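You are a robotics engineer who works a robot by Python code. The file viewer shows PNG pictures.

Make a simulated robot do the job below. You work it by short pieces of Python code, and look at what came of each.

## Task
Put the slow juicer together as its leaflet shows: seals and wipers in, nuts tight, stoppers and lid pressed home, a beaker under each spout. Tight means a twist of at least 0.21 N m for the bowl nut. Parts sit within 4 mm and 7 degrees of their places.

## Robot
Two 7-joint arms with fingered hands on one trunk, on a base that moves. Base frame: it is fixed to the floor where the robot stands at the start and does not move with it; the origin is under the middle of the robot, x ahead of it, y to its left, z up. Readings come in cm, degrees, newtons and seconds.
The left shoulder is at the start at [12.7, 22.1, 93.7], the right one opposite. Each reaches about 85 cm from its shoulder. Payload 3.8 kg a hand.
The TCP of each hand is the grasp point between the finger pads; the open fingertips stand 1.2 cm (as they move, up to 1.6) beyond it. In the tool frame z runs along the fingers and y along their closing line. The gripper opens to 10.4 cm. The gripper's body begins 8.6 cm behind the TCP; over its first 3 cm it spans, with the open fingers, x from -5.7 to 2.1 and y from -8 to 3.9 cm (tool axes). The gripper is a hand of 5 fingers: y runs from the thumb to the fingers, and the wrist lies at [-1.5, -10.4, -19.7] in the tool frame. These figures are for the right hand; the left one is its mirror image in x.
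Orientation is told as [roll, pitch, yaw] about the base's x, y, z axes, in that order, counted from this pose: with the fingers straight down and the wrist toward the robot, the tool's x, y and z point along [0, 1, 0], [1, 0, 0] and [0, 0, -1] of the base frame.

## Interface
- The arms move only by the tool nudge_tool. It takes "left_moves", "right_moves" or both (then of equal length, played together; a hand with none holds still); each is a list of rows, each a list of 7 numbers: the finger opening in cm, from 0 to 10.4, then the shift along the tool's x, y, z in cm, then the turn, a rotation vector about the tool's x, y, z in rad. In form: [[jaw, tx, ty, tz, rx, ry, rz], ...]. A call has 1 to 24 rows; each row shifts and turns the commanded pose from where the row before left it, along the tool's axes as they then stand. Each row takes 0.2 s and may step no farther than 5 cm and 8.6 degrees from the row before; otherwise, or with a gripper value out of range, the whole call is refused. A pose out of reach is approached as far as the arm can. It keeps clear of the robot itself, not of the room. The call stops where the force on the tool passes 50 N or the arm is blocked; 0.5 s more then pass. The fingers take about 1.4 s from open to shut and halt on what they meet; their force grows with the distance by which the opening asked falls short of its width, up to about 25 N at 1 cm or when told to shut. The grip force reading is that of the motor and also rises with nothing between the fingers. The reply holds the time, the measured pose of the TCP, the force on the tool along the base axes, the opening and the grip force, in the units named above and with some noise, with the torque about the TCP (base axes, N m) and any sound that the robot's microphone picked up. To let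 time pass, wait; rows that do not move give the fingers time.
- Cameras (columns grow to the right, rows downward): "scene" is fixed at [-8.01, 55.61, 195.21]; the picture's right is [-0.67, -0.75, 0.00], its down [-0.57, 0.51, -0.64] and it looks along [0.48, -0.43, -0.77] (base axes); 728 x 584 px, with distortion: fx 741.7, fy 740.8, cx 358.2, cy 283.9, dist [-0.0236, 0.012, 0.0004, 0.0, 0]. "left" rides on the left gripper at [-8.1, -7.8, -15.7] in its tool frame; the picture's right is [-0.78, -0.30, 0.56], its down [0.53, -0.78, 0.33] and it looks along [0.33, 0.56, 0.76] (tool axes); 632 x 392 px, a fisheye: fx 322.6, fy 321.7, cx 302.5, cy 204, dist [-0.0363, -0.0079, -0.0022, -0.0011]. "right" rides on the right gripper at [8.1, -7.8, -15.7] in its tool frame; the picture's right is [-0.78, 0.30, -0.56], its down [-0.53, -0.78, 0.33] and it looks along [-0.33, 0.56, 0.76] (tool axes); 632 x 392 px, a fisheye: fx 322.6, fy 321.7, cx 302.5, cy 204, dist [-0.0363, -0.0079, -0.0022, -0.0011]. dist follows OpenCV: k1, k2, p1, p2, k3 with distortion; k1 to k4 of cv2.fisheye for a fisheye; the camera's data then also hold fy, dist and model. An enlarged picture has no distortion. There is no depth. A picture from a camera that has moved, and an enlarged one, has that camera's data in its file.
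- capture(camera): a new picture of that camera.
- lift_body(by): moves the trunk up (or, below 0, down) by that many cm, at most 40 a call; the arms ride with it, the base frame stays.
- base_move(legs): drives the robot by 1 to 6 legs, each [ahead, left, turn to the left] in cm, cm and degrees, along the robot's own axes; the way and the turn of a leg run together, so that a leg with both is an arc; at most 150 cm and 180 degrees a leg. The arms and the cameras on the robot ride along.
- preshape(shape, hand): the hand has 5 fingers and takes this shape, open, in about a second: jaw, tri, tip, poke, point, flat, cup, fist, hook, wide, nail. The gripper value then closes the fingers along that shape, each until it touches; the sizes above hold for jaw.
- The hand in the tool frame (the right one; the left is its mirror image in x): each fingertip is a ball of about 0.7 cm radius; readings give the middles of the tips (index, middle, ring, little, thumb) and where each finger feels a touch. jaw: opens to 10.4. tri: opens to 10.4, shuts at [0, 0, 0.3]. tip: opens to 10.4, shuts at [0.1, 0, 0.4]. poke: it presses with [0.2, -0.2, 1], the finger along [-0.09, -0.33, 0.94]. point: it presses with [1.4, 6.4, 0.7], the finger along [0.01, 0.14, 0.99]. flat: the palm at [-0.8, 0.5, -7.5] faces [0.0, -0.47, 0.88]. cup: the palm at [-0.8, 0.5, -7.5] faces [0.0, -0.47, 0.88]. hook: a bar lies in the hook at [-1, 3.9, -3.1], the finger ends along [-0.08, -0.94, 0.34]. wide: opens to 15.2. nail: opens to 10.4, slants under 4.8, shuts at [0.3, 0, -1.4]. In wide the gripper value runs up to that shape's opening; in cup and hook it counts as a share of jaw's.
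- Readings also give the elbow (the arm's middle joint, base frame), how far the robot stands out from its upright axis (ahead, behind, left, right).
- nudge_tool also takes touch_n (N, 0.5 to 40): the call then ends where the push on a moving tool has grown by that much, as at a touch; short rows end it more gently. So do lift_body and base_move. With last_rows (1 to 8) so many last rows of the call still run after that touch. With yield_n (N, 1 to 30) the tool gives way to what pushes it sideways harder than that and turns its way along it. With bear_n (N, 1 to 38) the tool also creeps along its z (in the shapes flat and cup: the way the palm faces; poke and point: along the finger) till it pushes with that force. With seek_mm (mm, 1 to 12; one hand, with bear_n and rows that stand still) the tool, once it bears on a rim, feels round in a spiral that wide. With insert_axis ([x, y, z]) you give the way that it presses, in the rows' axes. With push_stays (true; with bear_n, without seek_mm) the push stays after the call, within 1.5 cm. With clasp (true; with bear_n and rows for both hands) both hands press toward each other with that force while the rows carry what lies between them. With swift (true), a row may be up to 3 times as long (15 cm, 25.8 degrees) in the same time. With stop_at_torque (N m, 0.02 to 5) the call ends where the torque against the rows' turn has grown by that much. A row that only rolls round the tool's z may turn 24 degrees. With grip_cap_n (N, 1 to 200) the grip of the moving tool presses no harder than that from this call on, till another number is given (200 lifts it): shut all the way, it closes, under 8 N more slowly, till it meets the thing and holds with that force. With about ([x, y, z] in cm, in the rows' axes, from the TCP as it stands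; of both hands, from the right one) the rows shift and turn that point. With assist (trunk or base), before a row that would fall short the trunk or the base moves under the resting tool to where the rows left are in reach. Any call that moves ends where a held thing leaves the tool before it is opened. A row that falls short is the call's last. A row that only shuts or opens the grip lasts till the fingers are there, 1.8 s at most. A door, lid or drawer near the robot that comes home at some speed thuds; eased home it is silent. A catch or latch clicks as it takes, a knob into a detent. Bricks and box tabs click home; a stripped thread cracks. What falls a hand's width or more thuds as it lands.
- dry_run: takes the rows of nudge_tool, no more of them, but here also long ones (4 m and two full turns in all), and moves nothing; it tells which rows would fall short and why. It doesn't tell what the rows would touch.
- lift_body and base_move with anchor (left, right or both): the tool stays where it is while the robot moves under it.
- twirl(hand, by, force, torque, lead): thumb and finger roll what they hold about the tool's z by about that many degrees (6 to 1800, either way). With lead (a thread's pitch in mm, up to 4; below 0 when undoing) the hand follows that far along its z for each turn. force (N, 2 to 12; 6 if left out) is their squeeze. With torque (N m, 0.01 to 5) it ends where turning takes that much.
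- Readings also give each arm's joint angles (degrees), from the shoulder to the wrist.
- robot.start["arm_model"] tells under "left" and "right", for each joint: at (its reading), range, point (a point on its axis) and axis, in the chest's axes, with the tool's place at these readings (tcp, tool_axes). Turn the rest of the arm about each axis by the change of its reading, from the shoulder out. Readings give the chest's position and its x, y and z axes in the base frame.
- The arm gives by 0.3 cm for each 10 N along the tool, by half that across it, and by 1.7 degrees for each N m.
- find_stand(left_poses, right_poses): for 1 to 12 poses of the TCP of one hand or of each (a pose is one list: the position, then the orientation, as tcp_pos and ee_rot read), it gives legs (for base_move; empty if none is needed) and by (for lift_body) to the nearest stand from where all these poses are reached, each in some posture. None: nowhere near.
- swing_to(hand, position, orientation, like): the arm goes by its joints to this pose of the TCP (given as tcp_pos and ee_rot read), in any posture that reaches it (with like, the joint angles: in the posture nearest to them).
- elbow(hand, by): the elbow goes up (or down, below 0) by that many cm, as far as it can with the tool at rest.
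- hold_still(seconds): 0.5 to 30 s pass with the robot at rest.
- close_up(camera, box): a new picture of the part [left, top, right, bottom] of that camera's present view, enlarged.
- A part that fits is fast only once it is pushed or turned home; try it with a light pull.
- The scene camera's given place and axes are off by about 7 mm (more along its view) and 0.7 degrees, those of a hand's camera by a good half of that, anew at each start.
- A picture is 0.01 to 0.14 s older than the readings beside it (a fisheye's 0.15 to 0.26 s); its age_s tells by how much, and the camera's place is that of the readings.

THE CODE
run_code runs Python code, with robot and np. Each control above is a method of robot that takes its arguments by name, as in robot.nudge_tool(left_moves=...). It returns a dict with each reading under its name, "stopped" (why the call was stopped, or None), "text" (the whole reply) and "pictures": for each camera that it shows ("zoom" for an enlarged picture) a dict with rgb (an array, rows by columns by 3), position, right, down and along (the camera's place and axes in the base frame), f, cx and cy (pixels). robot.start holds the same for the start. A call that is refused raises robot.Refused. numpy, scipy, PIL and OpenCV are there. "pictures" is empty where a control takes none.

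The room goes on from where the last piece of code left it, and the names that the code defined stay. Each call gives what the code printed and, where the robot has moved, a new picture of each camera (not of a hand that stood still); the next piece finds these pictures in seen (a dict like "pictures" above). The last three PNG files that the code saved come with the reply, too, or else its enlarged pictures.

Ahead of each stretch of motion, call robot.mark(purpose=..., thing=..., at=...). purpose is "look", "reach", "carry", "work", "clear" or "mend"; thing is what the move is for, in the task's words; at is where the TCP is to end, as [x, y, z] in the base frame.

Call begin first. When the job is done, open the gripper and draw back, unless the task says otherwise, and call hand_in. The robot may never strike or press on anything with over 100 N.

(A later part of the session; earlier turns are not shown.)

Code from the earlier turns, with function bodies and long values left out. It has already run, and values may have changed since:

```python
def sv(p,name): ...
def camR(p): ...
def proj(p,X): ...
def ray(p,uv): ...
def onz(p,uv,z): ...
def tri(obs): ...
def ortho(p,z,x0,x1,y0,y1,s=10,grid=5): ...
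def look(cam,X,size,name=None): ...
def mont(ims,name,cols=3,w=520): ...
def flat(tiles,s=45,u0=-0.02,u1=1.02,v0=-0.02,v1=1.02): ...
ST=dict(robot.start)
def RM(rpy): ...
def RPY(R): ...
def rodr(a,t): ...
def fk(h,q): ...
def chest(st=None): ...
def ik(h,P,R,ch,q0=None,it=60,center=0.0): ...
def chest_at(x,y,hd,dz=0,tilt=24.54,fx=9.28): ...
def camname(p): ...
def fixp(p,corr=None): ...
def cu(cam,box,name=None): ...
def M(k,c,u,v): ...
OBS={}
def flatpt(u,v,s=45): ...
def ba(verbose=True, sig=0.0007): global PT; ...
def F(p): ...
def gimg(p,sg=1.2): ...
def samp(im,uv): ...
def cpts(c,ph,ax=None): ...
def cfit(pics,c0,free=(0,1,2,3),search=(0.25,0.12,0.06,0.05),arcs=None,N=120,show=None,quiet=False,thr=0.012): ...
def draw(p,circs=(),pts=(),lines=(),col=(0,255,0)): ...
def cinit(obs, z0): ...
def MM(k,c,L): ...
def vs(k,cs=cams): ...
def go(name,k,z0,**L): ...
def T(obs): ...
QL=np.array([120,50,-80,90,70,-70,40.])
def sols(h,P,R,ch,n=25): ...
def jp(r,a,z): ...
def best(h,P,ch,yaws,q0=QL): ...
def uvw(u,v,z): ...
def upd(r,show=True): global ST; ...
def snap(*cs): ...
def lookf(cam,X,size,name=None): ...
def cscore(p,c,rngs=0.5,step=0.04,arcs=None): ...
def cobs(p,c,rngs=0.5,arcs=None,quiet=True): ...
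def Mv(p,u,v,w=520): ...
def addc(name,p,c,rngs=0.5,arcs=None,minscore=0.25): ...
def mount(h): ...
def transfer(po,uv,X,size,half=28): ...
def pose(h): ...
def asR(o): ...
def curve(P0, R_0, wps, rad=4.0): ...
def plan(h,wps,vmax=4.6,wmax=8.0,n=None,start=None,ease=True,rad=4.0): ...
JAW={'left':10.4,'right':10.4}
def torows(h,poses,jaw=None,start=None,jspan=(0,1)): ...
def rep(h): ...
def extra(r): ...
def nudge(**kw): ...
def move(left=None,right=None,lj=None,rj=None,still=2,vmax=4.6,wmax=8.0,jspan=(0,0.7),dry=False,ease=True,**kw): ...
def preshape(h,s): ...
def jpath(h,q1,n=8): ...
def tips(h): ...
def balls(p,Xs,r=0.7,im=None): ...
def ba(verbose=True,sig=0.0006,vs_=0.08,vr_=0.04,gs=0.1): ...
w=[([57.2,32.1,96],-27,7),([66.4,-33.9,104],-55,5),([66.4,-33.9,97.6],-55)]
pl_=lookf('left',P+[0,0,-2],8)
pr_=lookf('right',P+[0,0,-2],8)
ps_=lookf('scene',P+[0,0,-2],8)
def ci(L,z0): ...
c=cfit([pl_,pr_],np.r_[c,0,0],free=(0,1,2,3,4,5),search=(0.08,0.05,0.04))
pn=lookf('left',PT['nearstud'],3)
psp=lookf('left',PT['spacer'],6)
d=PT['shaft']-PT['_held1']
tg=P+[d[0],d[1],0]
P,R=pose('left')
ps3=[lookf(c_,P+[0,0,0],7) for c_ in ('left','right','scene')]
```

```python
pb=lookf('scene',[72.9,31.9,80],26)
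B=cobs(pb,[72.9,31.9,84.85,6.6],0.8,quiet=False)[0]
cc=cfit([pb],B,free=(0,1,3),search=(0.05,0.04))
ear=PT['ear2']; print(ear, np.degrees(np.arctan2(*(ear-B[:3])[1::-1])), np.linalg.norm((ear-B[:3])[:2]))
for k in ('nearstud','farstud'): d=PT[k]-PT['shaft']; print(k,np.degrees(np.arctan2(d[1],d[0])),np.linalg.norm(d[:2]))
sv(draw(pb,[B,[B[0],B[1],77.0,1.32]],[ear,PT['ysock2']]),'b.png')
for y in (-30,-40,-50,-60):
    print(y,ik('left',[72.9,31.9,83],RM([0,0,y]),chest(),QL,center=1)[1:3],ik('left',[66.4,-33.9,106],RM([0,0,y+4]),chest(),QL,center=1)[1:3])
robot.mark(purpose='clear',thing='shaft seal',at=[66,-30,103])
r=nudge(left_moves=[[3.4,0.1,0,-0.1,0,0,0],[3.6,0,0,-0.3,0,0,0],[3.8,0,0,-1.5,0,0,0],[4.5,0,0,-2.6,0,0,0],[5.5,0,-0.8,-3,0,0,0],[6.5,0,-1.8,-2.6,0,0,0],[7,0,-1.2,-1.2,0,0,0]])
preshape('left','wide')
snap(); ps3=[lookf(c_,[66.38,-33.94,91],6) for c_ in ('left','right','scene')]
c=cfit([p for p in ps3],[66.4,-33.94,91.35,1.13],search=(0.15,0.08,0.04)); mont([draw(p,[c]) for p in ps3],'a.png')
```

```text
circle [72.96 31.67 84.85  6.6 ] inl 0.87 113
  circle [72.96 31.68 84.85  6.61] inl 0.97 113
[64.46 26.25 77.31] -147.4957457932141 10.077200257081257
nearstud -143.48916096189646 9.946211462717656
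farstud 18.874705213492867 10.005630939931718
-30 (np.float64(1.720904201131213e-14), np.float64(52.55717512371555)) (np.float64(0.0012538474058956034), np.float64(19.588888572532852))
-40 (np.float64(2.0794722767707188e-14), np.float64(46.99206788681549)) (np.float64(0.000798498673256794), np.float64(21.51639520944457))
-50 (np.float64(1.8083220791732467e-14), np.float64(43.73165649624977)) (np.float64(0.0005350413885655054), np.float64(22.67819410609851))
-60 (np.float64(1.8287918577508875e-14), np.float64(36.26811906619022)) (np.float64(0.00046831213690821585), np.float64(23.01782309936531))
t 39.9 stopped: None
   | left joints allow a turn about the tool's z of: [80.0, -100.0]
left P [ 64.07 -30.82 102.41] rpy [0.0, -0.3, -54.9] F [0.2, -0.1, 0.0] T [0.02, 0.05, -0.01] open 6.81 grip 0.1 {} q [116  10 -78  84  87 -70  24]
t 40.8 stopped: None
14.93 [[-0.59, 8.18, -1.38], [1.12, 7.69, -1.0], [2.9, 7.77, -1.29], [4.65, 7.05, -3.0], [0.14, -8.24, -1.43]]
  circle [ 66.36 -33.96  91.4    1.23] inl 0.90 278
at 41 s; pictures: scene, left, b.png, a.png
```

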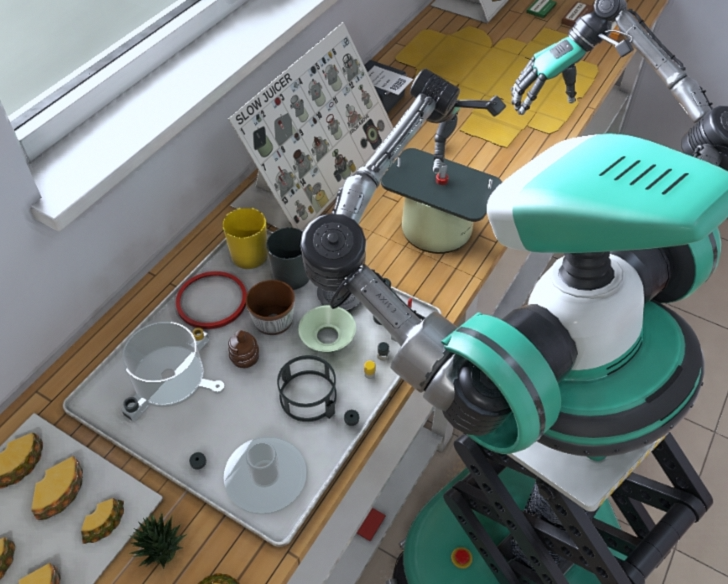

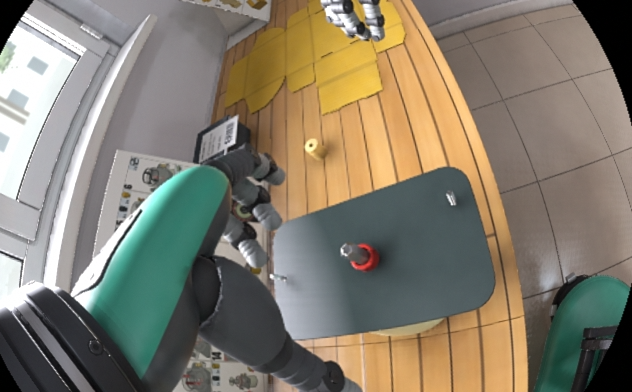

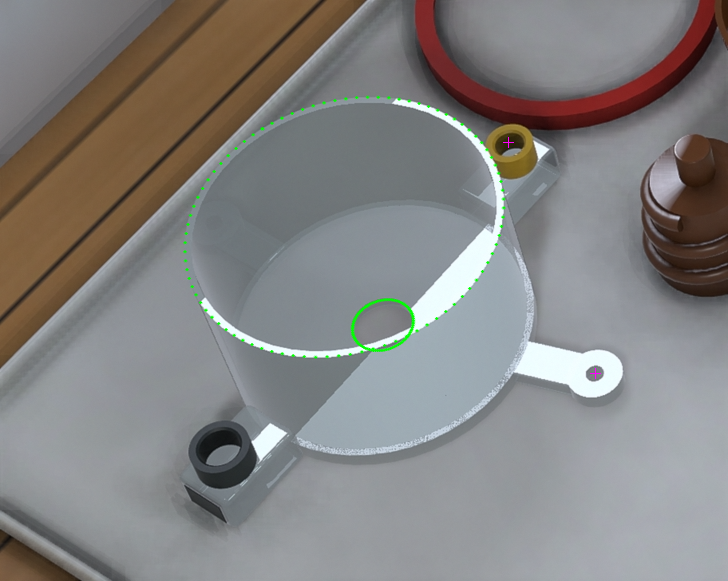

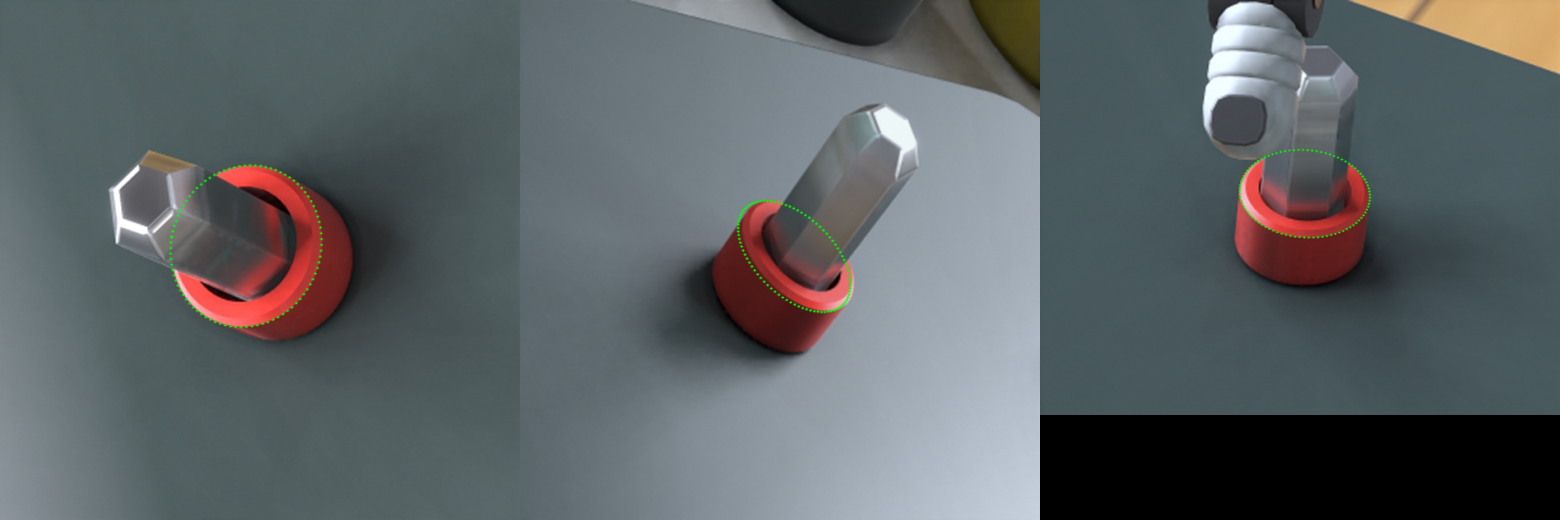

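```python
def gpos(X,yaw,off):  # TCP so that point X sits at tool offset off
    return np.array(X,float)-asR(yaw)@np.array(off,float)
tg=gpos([B[0],B[1],84.85],-45,[0.4,-0.1,2.0])
robot.mark(purpose='reach',thing='bowl',at=[tg[0],tg[1],82.4])
r=move(left=[(tg+[0,0,11],-45,8),(tg,-45)],vmax=4.2,still=4); print(ST['left_fingertips'])
snap(); pb2=lookf('left',[B[0],B[1],82],20); P,R=pose('left')
c,s=cobs(pb2,B,0.8); print(c,s,R.T@(c[:3]-P)); sv(draw(pb2,[c],[PT['ear2']]),'a.png')
```

```text
t 45.6 stopped: None
   | left_mean force: [-0.02, 0.05, -0.34]
   | right_mean force: [0.04, 0.14, 0.33]
   | left joints allow a turn about the tool's z of: [30.0, -190.0]
left P [72.77 31.29 86.99] rpy [0.1, -0.1, -45.1] F [-0.8, -0.7, 0.2] T [-0.02, -0.01, 0.0] open 15.18 grip 0.0 {} q [ 94  70 -74  64 114 -72 -55]
[[-0.59, 8.18, -1.38], [1.12, 8.27, -1.33], [2.77, 8.27, -1.76], [4.65, 7.67, -3.83], [0.06, -8.39, -1.52]]
[72.86 31.59 84.85  6.6 ] 0.3791191 [ 0.27 -0.16  2.14]
at 46 s; pictures: scene, left, a.png
```

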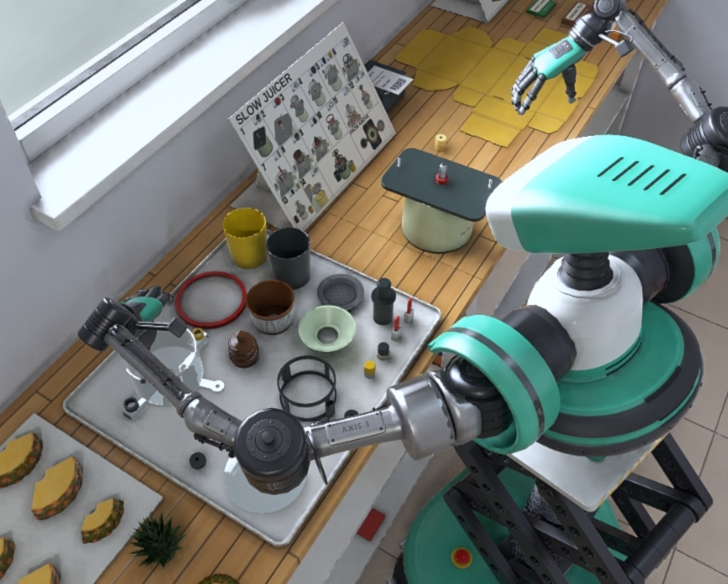

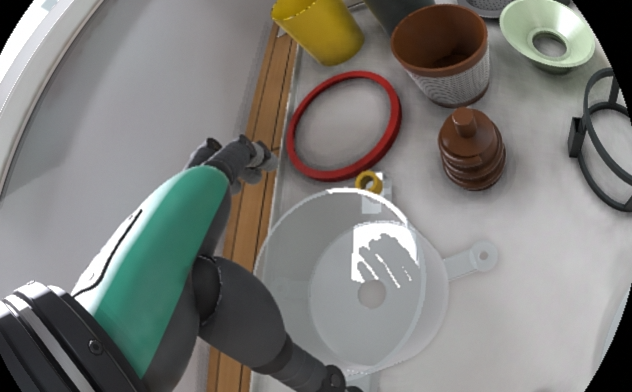

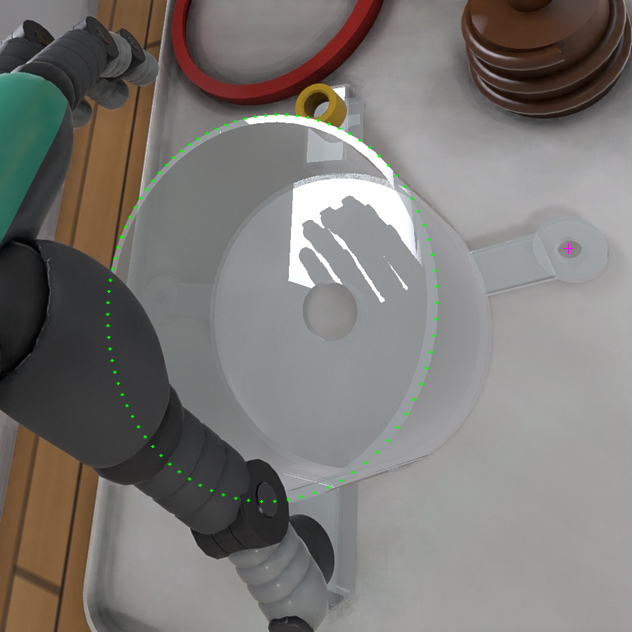

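```python
robot.mark(purpose='reach',thing='bowl',at=[72.7,31.3,82.3])
tg=gpos([(c[0]+B[0])/2,(c[1]+B[1])/2,82.3],-45.1,[0.4,-0.05,0])
rows=torows('left',plan('left',[(tg,-45.1)],vmax=1.5))+[[15.2,0,0,0,0,0,0]]+[[0,0,0,0,0,0,0]]*4
r=nudge(left_moves=rows,grip_cap_n=20); print(ST['left_fingertips'])
snap(); pb2=lookf('left',[B[0],B[1],82],20); P,R=pose('left')
c,s=cobs(pb2,B,0.8); print(c,s,R.T@(c[:3]-P)); sv(draw(pb2,[c],[PT['ear2']]),'a.png')
```

```text
t 48.7 stopped: None
   | left_mean force: [-0.22, 0.64, 10.49]
   | left_touch: [[-0.56, 6.38, -2.08], [1.04, 6.46, -0.3], [2.55, 5.96, -2.11], -, [0.13, -6.67, -2.08]]
   | right_mean force: [-0.08, 0.09, 0.13]
   | left joints allow a turn about the tool's z of: [30.0, -190.0]
left P [72.66 31.54 82.83] rpy [0.4, 0.5, -45.0] F [0.3, 0.6, 10.8] T [0.33, 0.35, 0.06] open 14.06 grip 5.2 {'left_touch': [[-0.56, 6.38, -2.08], [1.04, 6.46, -0.3], [2.55, 5.96, -2.11], None, [0.13, -6.67, -2.08]]} q [ 89  69 -73  64 114 -67 -58]
[[-0.55, 7.4, -0.69], [1.07, 6.99, -0.26], [2.82, 6.66, -0.38], [4.33, 6.3, -2.4], [0.06, -8.39, -1.52]]
[72.82 31.54 84.85  6.6 ] 0.4941114 [ 0.13  0.1  -2.02]
at 49 s; pictures: scene, left, a.png
```

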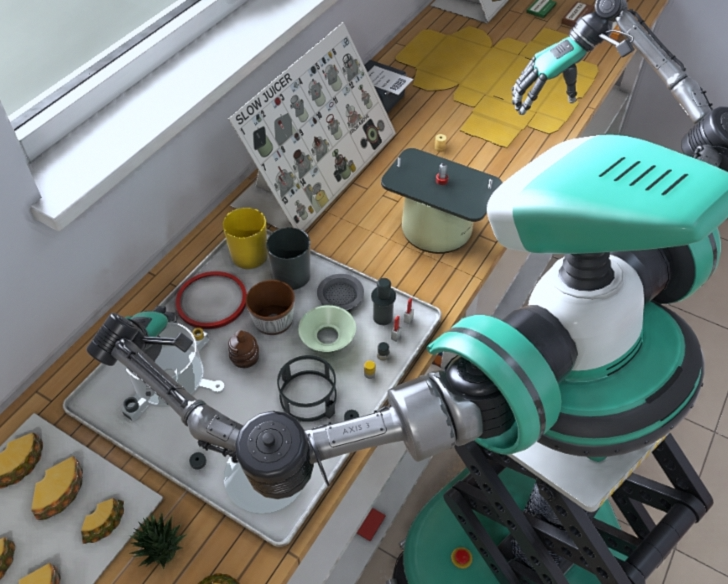

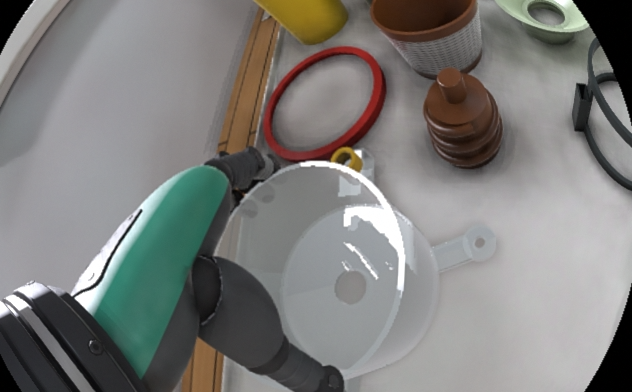

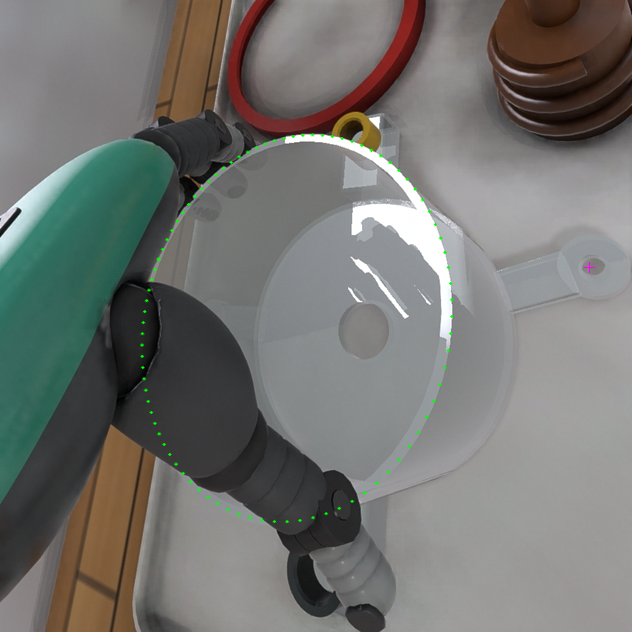

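```python
robot.mark(purpose='mend',thing='bowl',at=[72.6,31.4,83.6])
r=nudge(left_moves=[[14.6,-0.1,0,-0.7,0,0,0],[14.6,-0.1,0,-0.6,0,0,0],[14.6,0,0,0,0,0,0]]+[[0,0,0,0,0,0,0]]*4,grip_cap_n=20); print(ST['left_fingertips'])
snap(); pb2=lookf('left',[B[0],B[1],82],20); P,R=pose('left')
c,s=cobs(pb2,B,0.8); print(c,s,R.T@(c[:3]-P)); mont([draw(pb2,[c],[PT['ear2']]),lookf('scene',[B[0],B[1],84],22)],'a.png',cols=2,w=700)
```

```text
t 51.1 stopped: None
   | left_mean force: [0.01, 0.5, 1.42]
   | left_touch: [[-0.56, 6.6, -1.24], [1.08, 6.56, -0.34], [2.55, 6.22, -0.73], -, [-0.07, -6.46, -1.22]]
   | right_mean force: [0.02, -0.02, -0.03]
   | left joints allow a turn about the tool's z of: [30.0, -190.0]
left P [72.53 31.48 83.66] rpy [0.2, 0.1, -45.1] F [-0.3, 0.1, 2.9] T [0.11, 0.14, 0.04] open 12.59 grip 20.0 {'left_touch': [[-0.56, 6.6, -1.24], [1.08, 6.56, -0.34], [2.55, 6.22, -0.73], None, [-0.07, -6.46, -1.22]]} q [ 89  70 -73  65 114 -68 -57]
[[-0.62, 7.05, -0.51], [1.07, 6.99, -0.26], [2.88, 6.69, -0.38], [4.31, 6.22, -2.2], [-0.09, -7.15, -0.44]]
[72.98 31.44 84.85  6.6 ] 0.44474104 [ 0.29  0.35 -1.19]
at 51 s; pictures: scene, left, a.png
```

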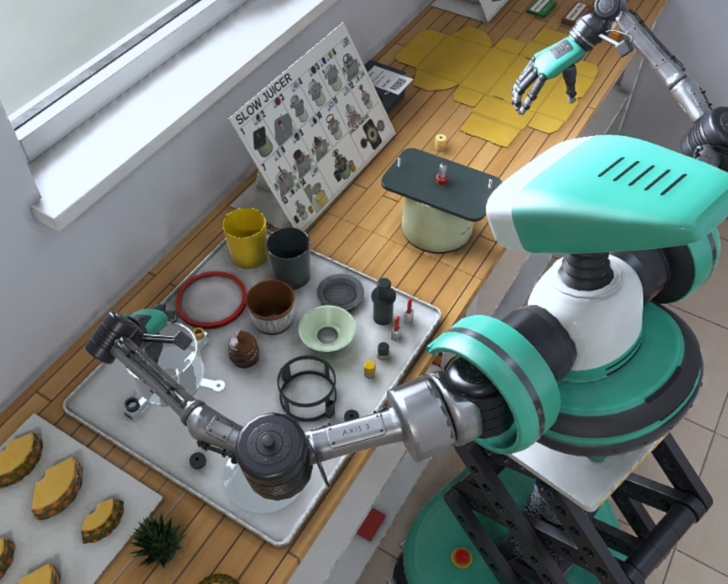

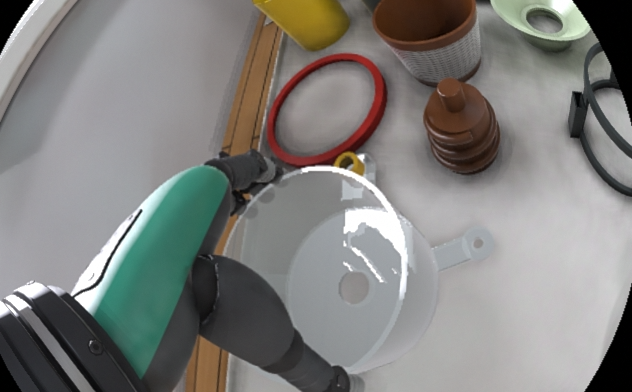

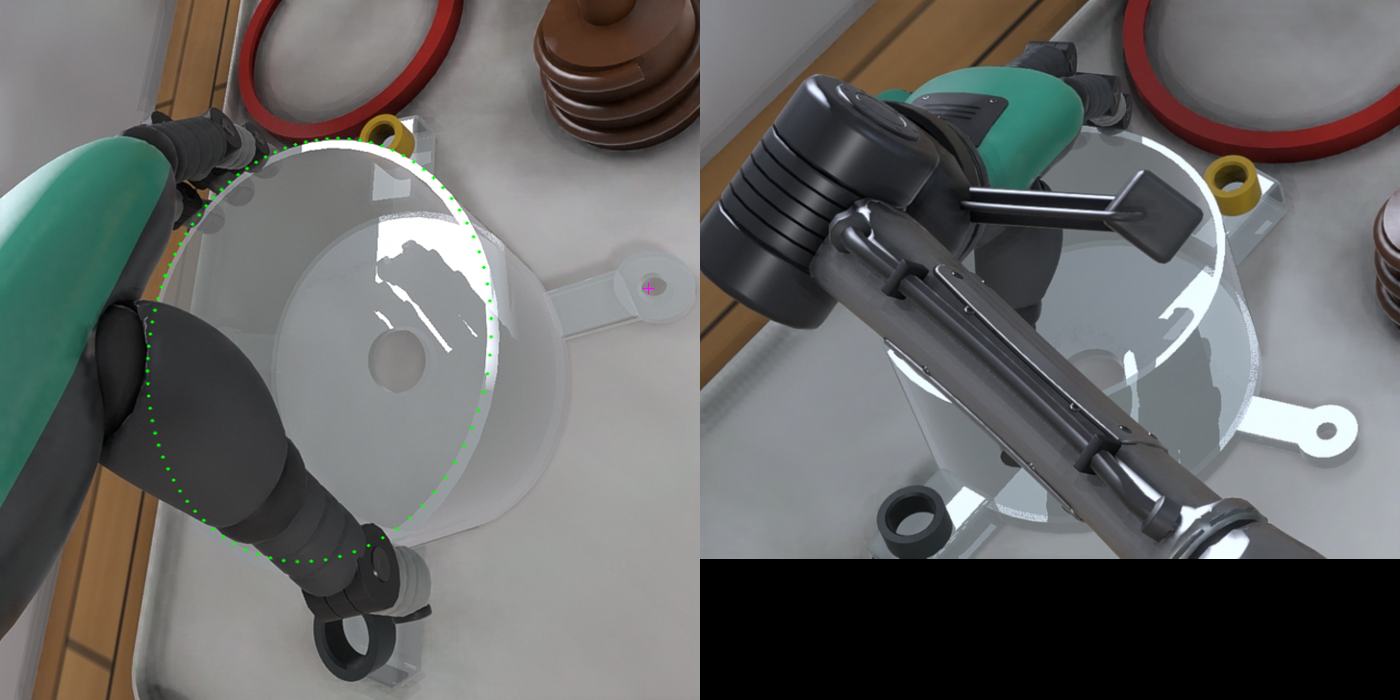

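```python
robot.mark(purpose='carry',thing='bowl',at=[66.2,-34.2,104])
P,R=pose('left')
r=move(left=[(P+[0,0,4],None)],vmax=1.2,still=4); print(ST['left_fingertips'])
snap(); P,R=pose('left'); pb2=lookf('left',P+[0,0,-1],20); pb3=lookf('scene',P+[0,0,-2],22)
c=cfit([pb2,pb3],np.r_[P+R@[0.1,0.2,-1.2],6.6,0,0],free=(0,1,2,4,5),search=(0.4,0.25,0.1,0.05)); print(np.degrees(c[4:]),R.T@(c[:3]-P))
mont([draw(pb2,[c]),draw(pb3,[c])],'a.png',cols=2,w=700)
```

```text
t 53.7 stopped: None
   | left_mean force: [-0.01, 0.13, -3.17]
   | left_touch: [[-0.64, 6.52, -1.09], [1.03, 6.49, -0.17], [2.53, 6.2, -0.58], -, [-0.04, -6.53, -1.0]]
   | right_mean force: [0.01, 0.05, 0.03]
   | left joints allow a turn about the tool's z of: [40.0, -190.0]
left P [72.47 31.25 87.66] rpy [0.1, -0.1, -45.1] F [0.0, -0.4, -3.3] T [-0.02, 0.01, -0.01] open 12.52 grip 19.8 {'left_touch': [[-0.64, 6.52, -1.09], [1.03, 6.49, -0.17], [2.53, 6.2, -0.58], None, [-0.04, -6.53, -1.0]]} q [ 92  70 -71  65 112 -73 -54]
[[-0.65, 7.04, -0.53], [0.98, 7.02, -0.26], [2.68, 6.63, -0.27], [4.31, 6.22, -2.2], [-0.09, -7.15, -0.44]]
  circle [72.76 31.55 88.73  6.6   0.01  0.  ] inl 0.56 178
[0.47 0.13] [ 0.42 -0.   -1.07]
at 54 s; pictures: scene, left, a.png
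```

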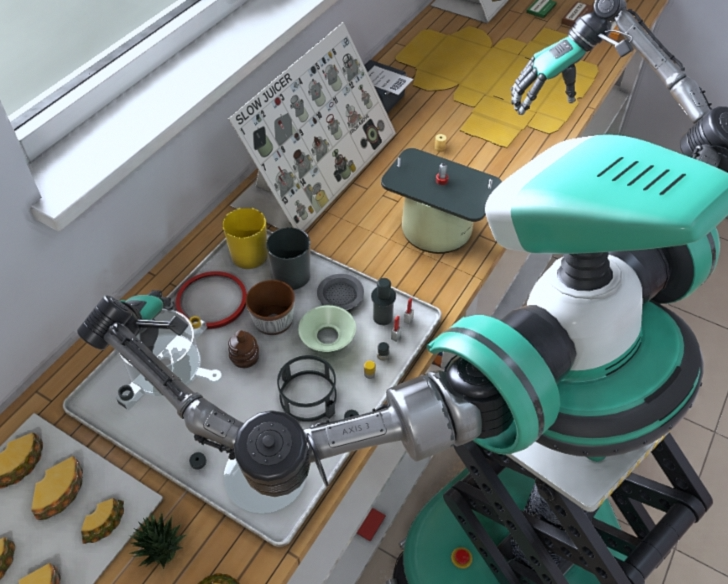

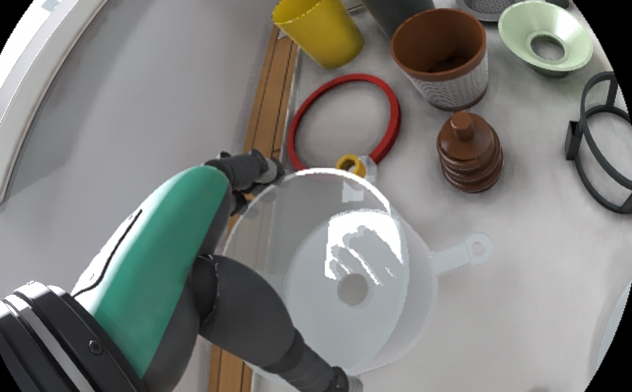

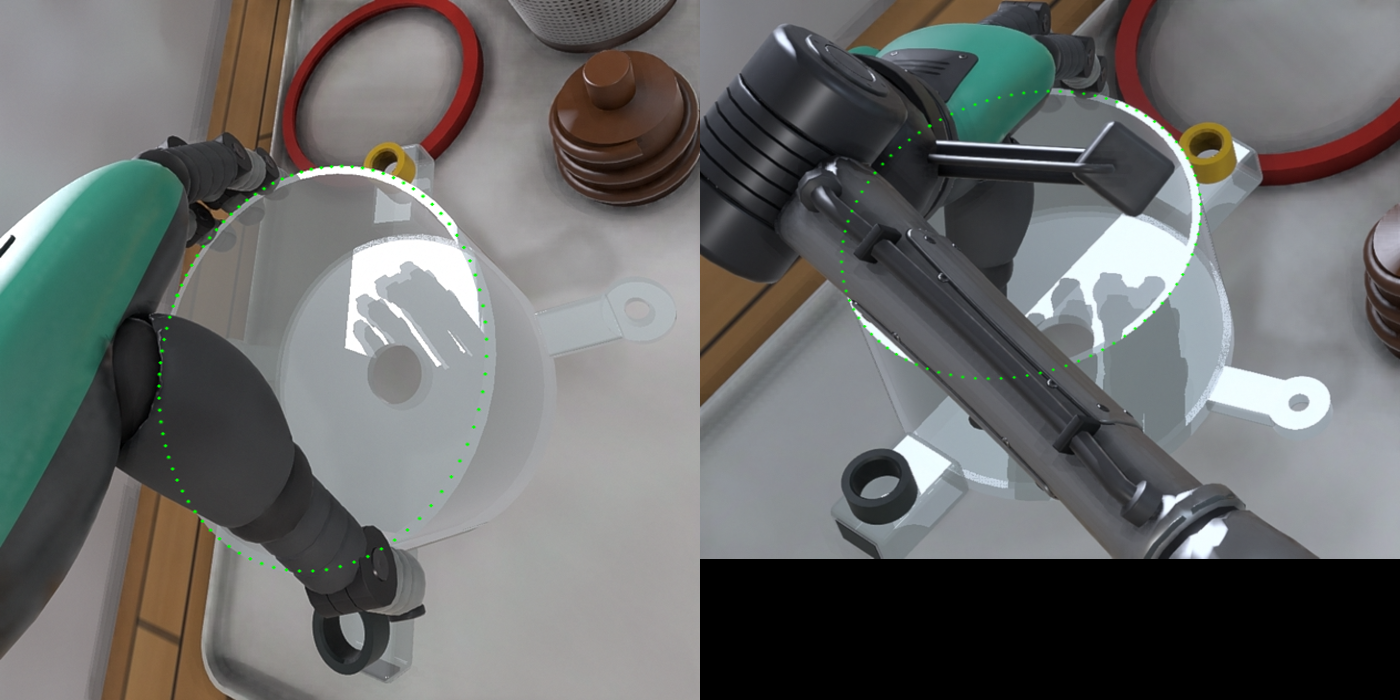

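```python
SH=PT['shaft'].copy()
tg=gpos([SH[0],SH[1],102.9],-41.1,[0.35,0.05,0])
w=[([72,30,102],-45,7),(tg+[0,0,3],-41.1,2.5),(tg,-41.1)]
r=move(left=w,vmax=3.8,still=4); print(ST['left_fingertips'])
snap(); P,R=pose('left')
A_=[lookf(c_,P+[0,0,-4],26) for c_ in ('left','right','scene')]
E_=[lookf(c_,PT['nearstud']+[0,0,2],8) for c_ in ('left','right','scene')]
mont(A_+E_,'a.png')
```

```text
t 59.1 stopped: None
   | left_touch: [[-0.69, 6.55, -1.05], [0.95, 6.49, -0.23], [2.58, 6.18, -0.57], -, [-0.02, -6.47, -1.11]]
   | left joints allow a turn about the tool's z of: [70.0, -60.0]
left P [ 66.33 -34.04 102.64] rpy [-0.4, 0.0, -41.1] F [0.8, -0.1, -3.6] T [-0.01, -0.03, 0.0] open 12.48 grip 20.2 {'left_touch': [[-0.69, 6.55, -1.05], [0.95, 6.49, -0.23], [2.58, 6.18, -0.57], None, [-0.02, -6.47, -1.11]]} q [119   0 -80  74  81 -73  36]
[[-0.74, 6.97, -0.31], [0.98, 7.02, -0.26], [2.68, 6.63, -0.27], [4.32, 5.96, -2.15], [-0.11, -7.18, -0.36]]
at 59 s; pictures: scene, left, a.png
```

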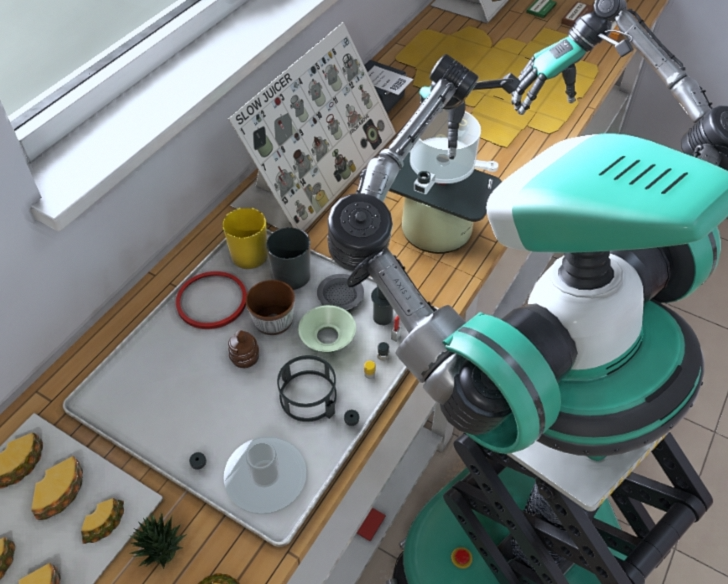

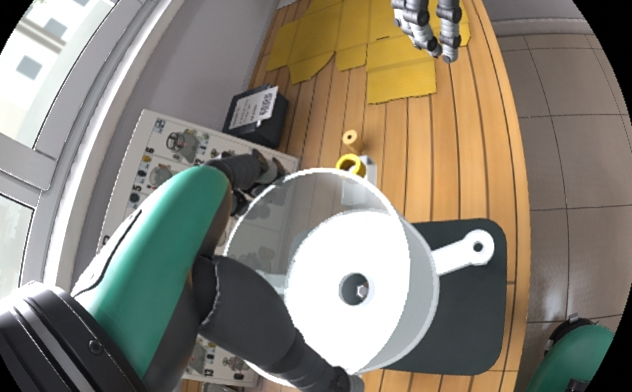

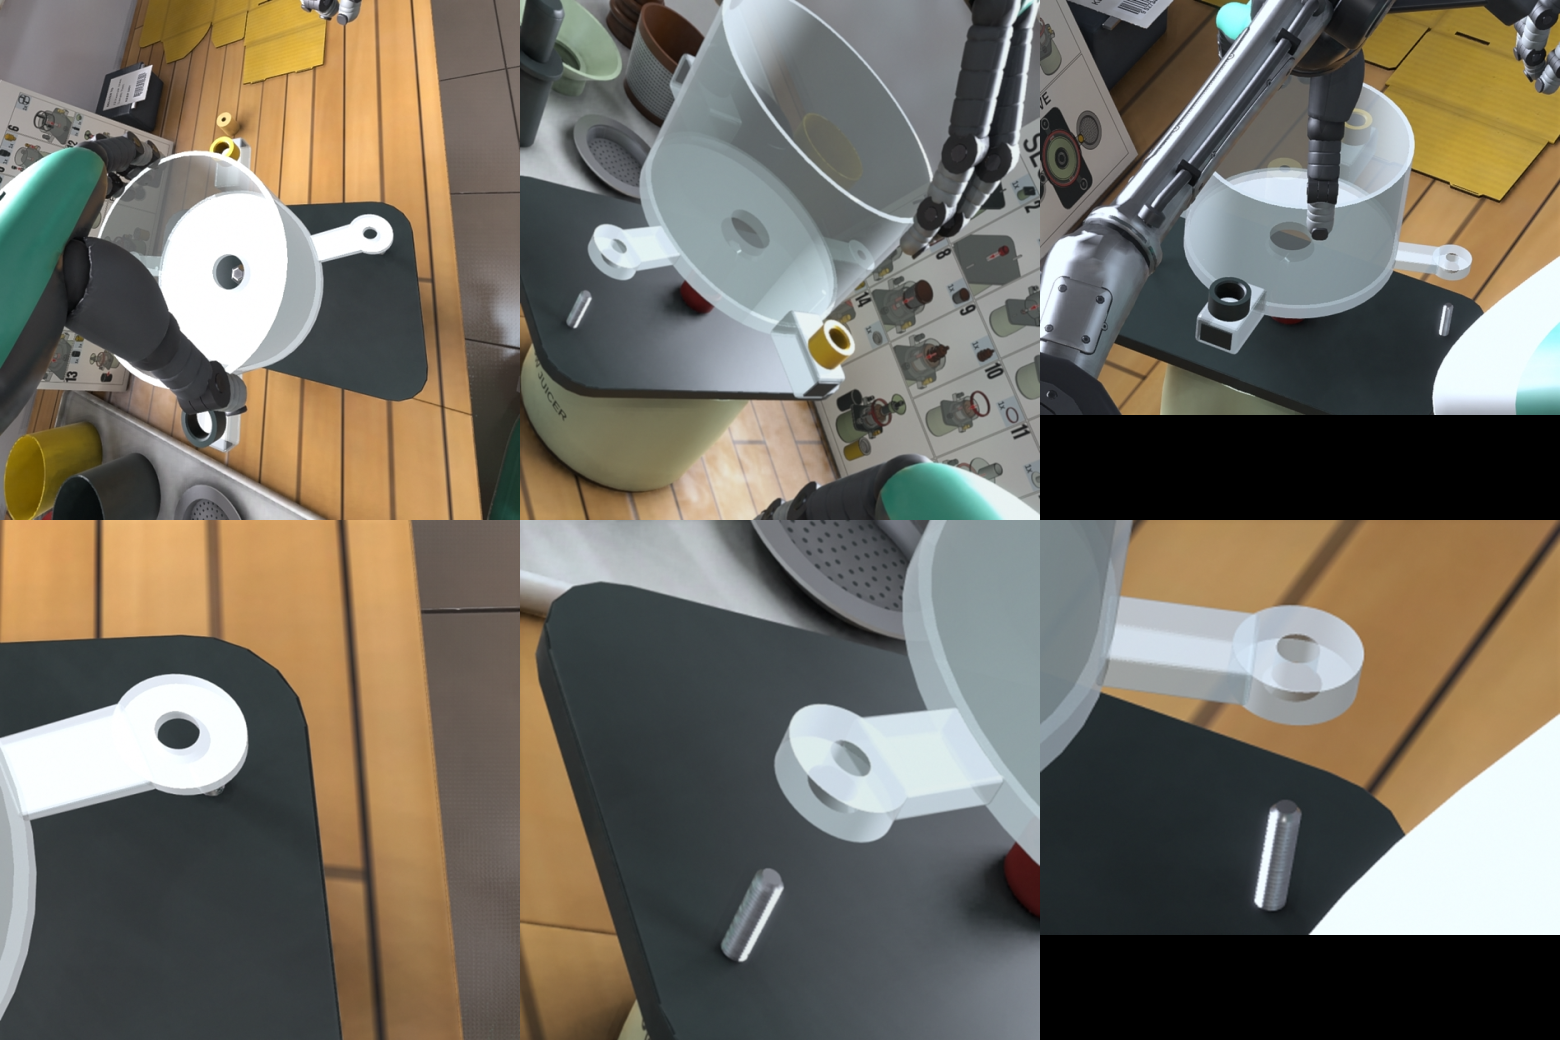

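```python
e,res_=T([Mv(E_[0],177,730),Mv(E_[1],852,758),Mv(E_[2],1297,648)]); print('ear',e,res_,e-PT['nearstud'])
print('stud',T([Mv(E_[1],770,876),Mv(E_[2],1286,807)]))
H_=[lookf(c_,[66.4,-33.9,95.8],6) for c_ in ('left','right','scene')]
h=cfit(H_,[66.5,-33.9,95.8,1.32],search=(0.25,0.12,0.05)); print(h[:3]-SH)
mont([draw(p,[h]) for p in H_],'a.png')
d=e-h[:3]; print(np.degrees(np.arctan2(d[1],d[0])),np.linalg.norm(d[:2]),d[2])
```

```text
ear [ 58.81 -39.87  96.04] [0.08 0.04 0.07] [ 0.42 -0.02  3.64]
stud (array([ 58.4 , -39.87,  92.48]), array([0.04, 0.04]))
  circle [ 66.56 -33.88  95.73   1.43] inl 0.68 176
[0.18 0.06 1.05]
-142.29772124674722 9.798738457175189 0.31022138158452606
at 59 s; pictures: a.png
```

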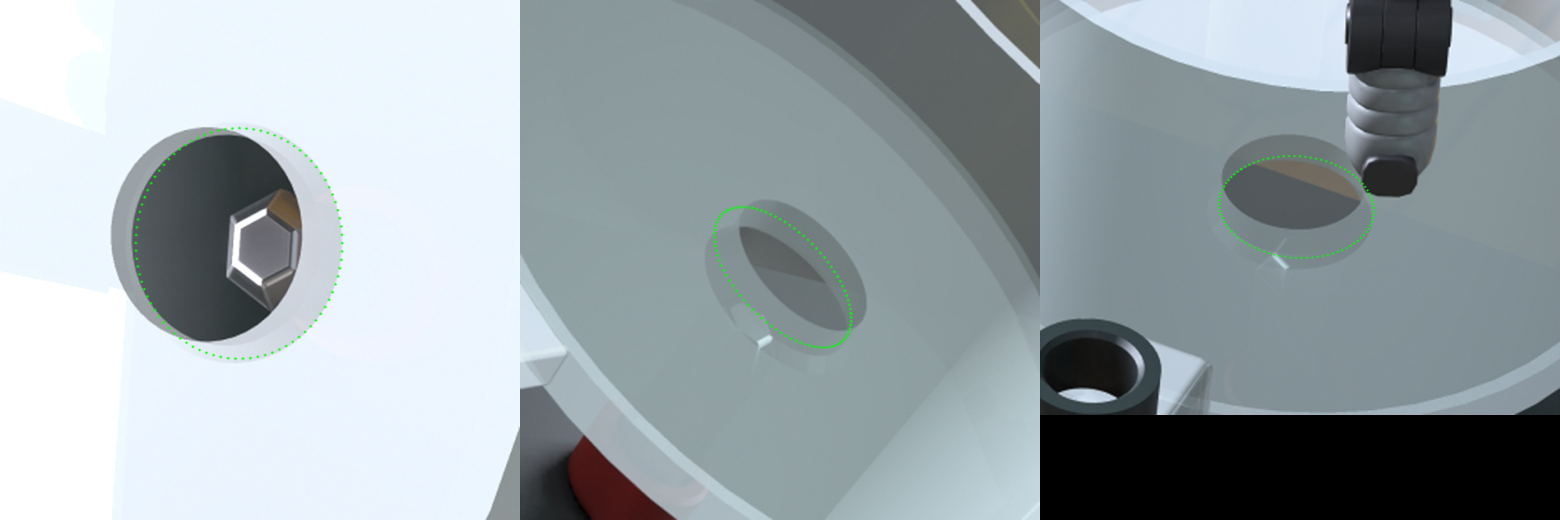

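```python
h=ci([(H_[0],[(111,232),(207,127),(302,235),(205,341)]),(H_[1],[(738,225),(765,199),(867,300),(840,330)]),(H_[2],[(1221,180),(1291,134),(1362,182),(1290,229)])],96.2); print(h)
h=cfit(H_,h,search=(0.06,0.04)); print(h[:3]-SH)
d=e-h[:3]; ang=np.degrees(np.arctan2(d[1],d[0])); print(ang,np.linalg.norm(d[:2]),d[2])
rim=cfit(A_,np.r_[h[0],h[1],103.7,6.6,0,0],free=(0,1,2,4,5),search=(0.3,0.15,0.08,0.05)); print(np.degrees(rim[4:]))
mont([draw(p,[h]) for p in H_]+[draw(p,[rim]) for p in A_],'a.png')
```

```text
[ 66.76 -33.89  96.16   1.33]
  circle [ 66.76 -33.95  96.16   1.33] inl 0.81 243
[ 0.38 -0.02  1.49]
-143.34346821488134 9.909072168603966 -0.12258111259791349
  circle [ 66.8  -33.87 103.72   6.6   -0.    -0.02] inl 0.54 281
[-0.02 -0.95]
at 59 s; pictures: a.png
```

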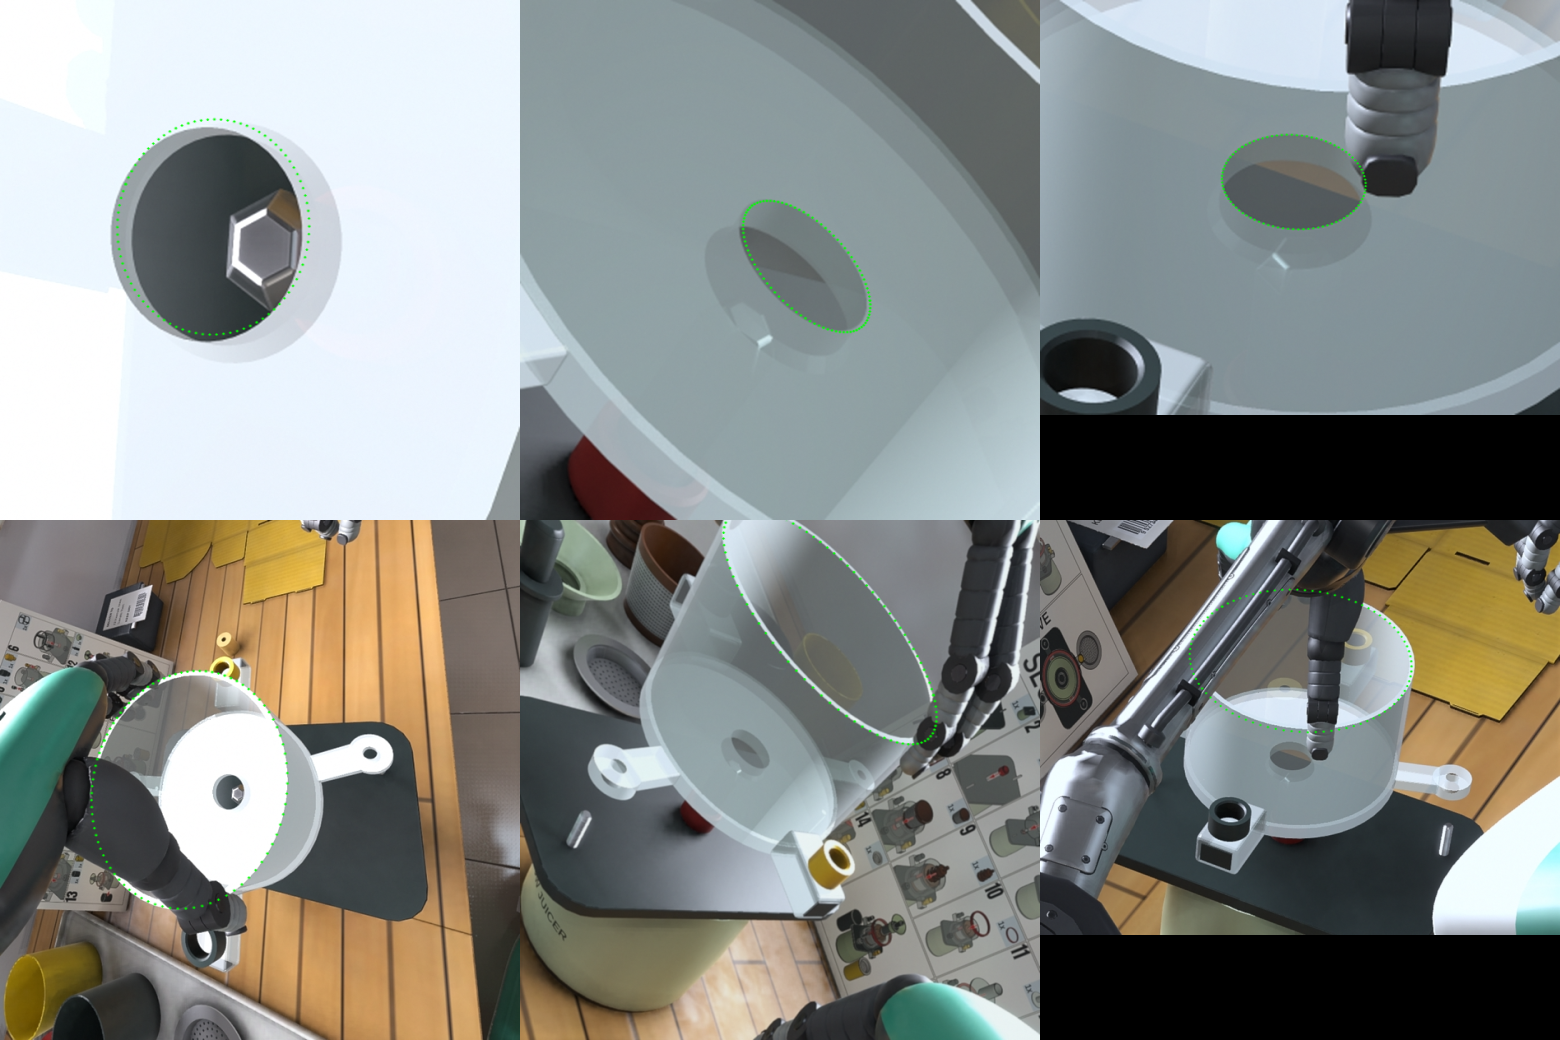

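```python
tg=P+[-0.39,0.02,0]
robot.mark(purpose='carry',thing='bowl',at=[tg[0],tg[1],97.4])
r=move(left=[(tg+[0,0,-0.7],None,0.3),(tg+[0,0,-5.7],None)],vmax=0.55,still=3,touch_n=6); print(ST['left_fingertips'])
snap(); P,R=pose('left')
A_=[lookf(c_,P+[0,0,-4],26) for c_ in ('left','right','scene')]
E_=[lookf(c_,PT['nearstud']+[0,0,-1],6) for c_ in ('left','right','scene')]
mont(A_+E_,'a.png')
```

```text
t 62.6 stopped: stopped in row 14 (left hand): the force on the tool changed by as much as was asked; the commanded pose now lies on the row's line, as far along as the tool got
   | left_mean force: [2.36, -1.21, 2.17]
   | left_touch: [[-0.67, 6.43, -1.03], [0.88, 6.59, -0.25], [2.68, 6.15, -0.68], -, [0.04, -6.47, -1.15]]
   | right_mean force: [0.35, 0.03, -0.14]
   | left joints allow a turn about the tool's z of: [80.0, -70.0]
   | stopped in row 14 (left hand): the force on the tool changed by as much as was asked; the commanded pose now lies on the row's line, as far along as the tool got
left P [ 66.17 -34.12  97.38] rpy [-0.2, 0.3, -40.9] F [1.1, -1.6, -1.1] T [-0.03, 0.03, -0.09] open 12.47 grip 20.1 {'left_touch': [[-0.67, 6.43, -1.03], [0.88, 6.59, -0.25], [2.68, 6.15, -0.68], None, [0.04, -6.47, -1.15]]} q [114   2 -85  79  77 -68  40]
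[[-0.74, 6.97, -0.31], [0.98, 7.02, -0.26], [2.68, 6.63, -0.27], [4.36, 6.07, -2.17], [0.0, -7.09, -0.39]]
at 63 s; pictures: scene, left, a.png
```

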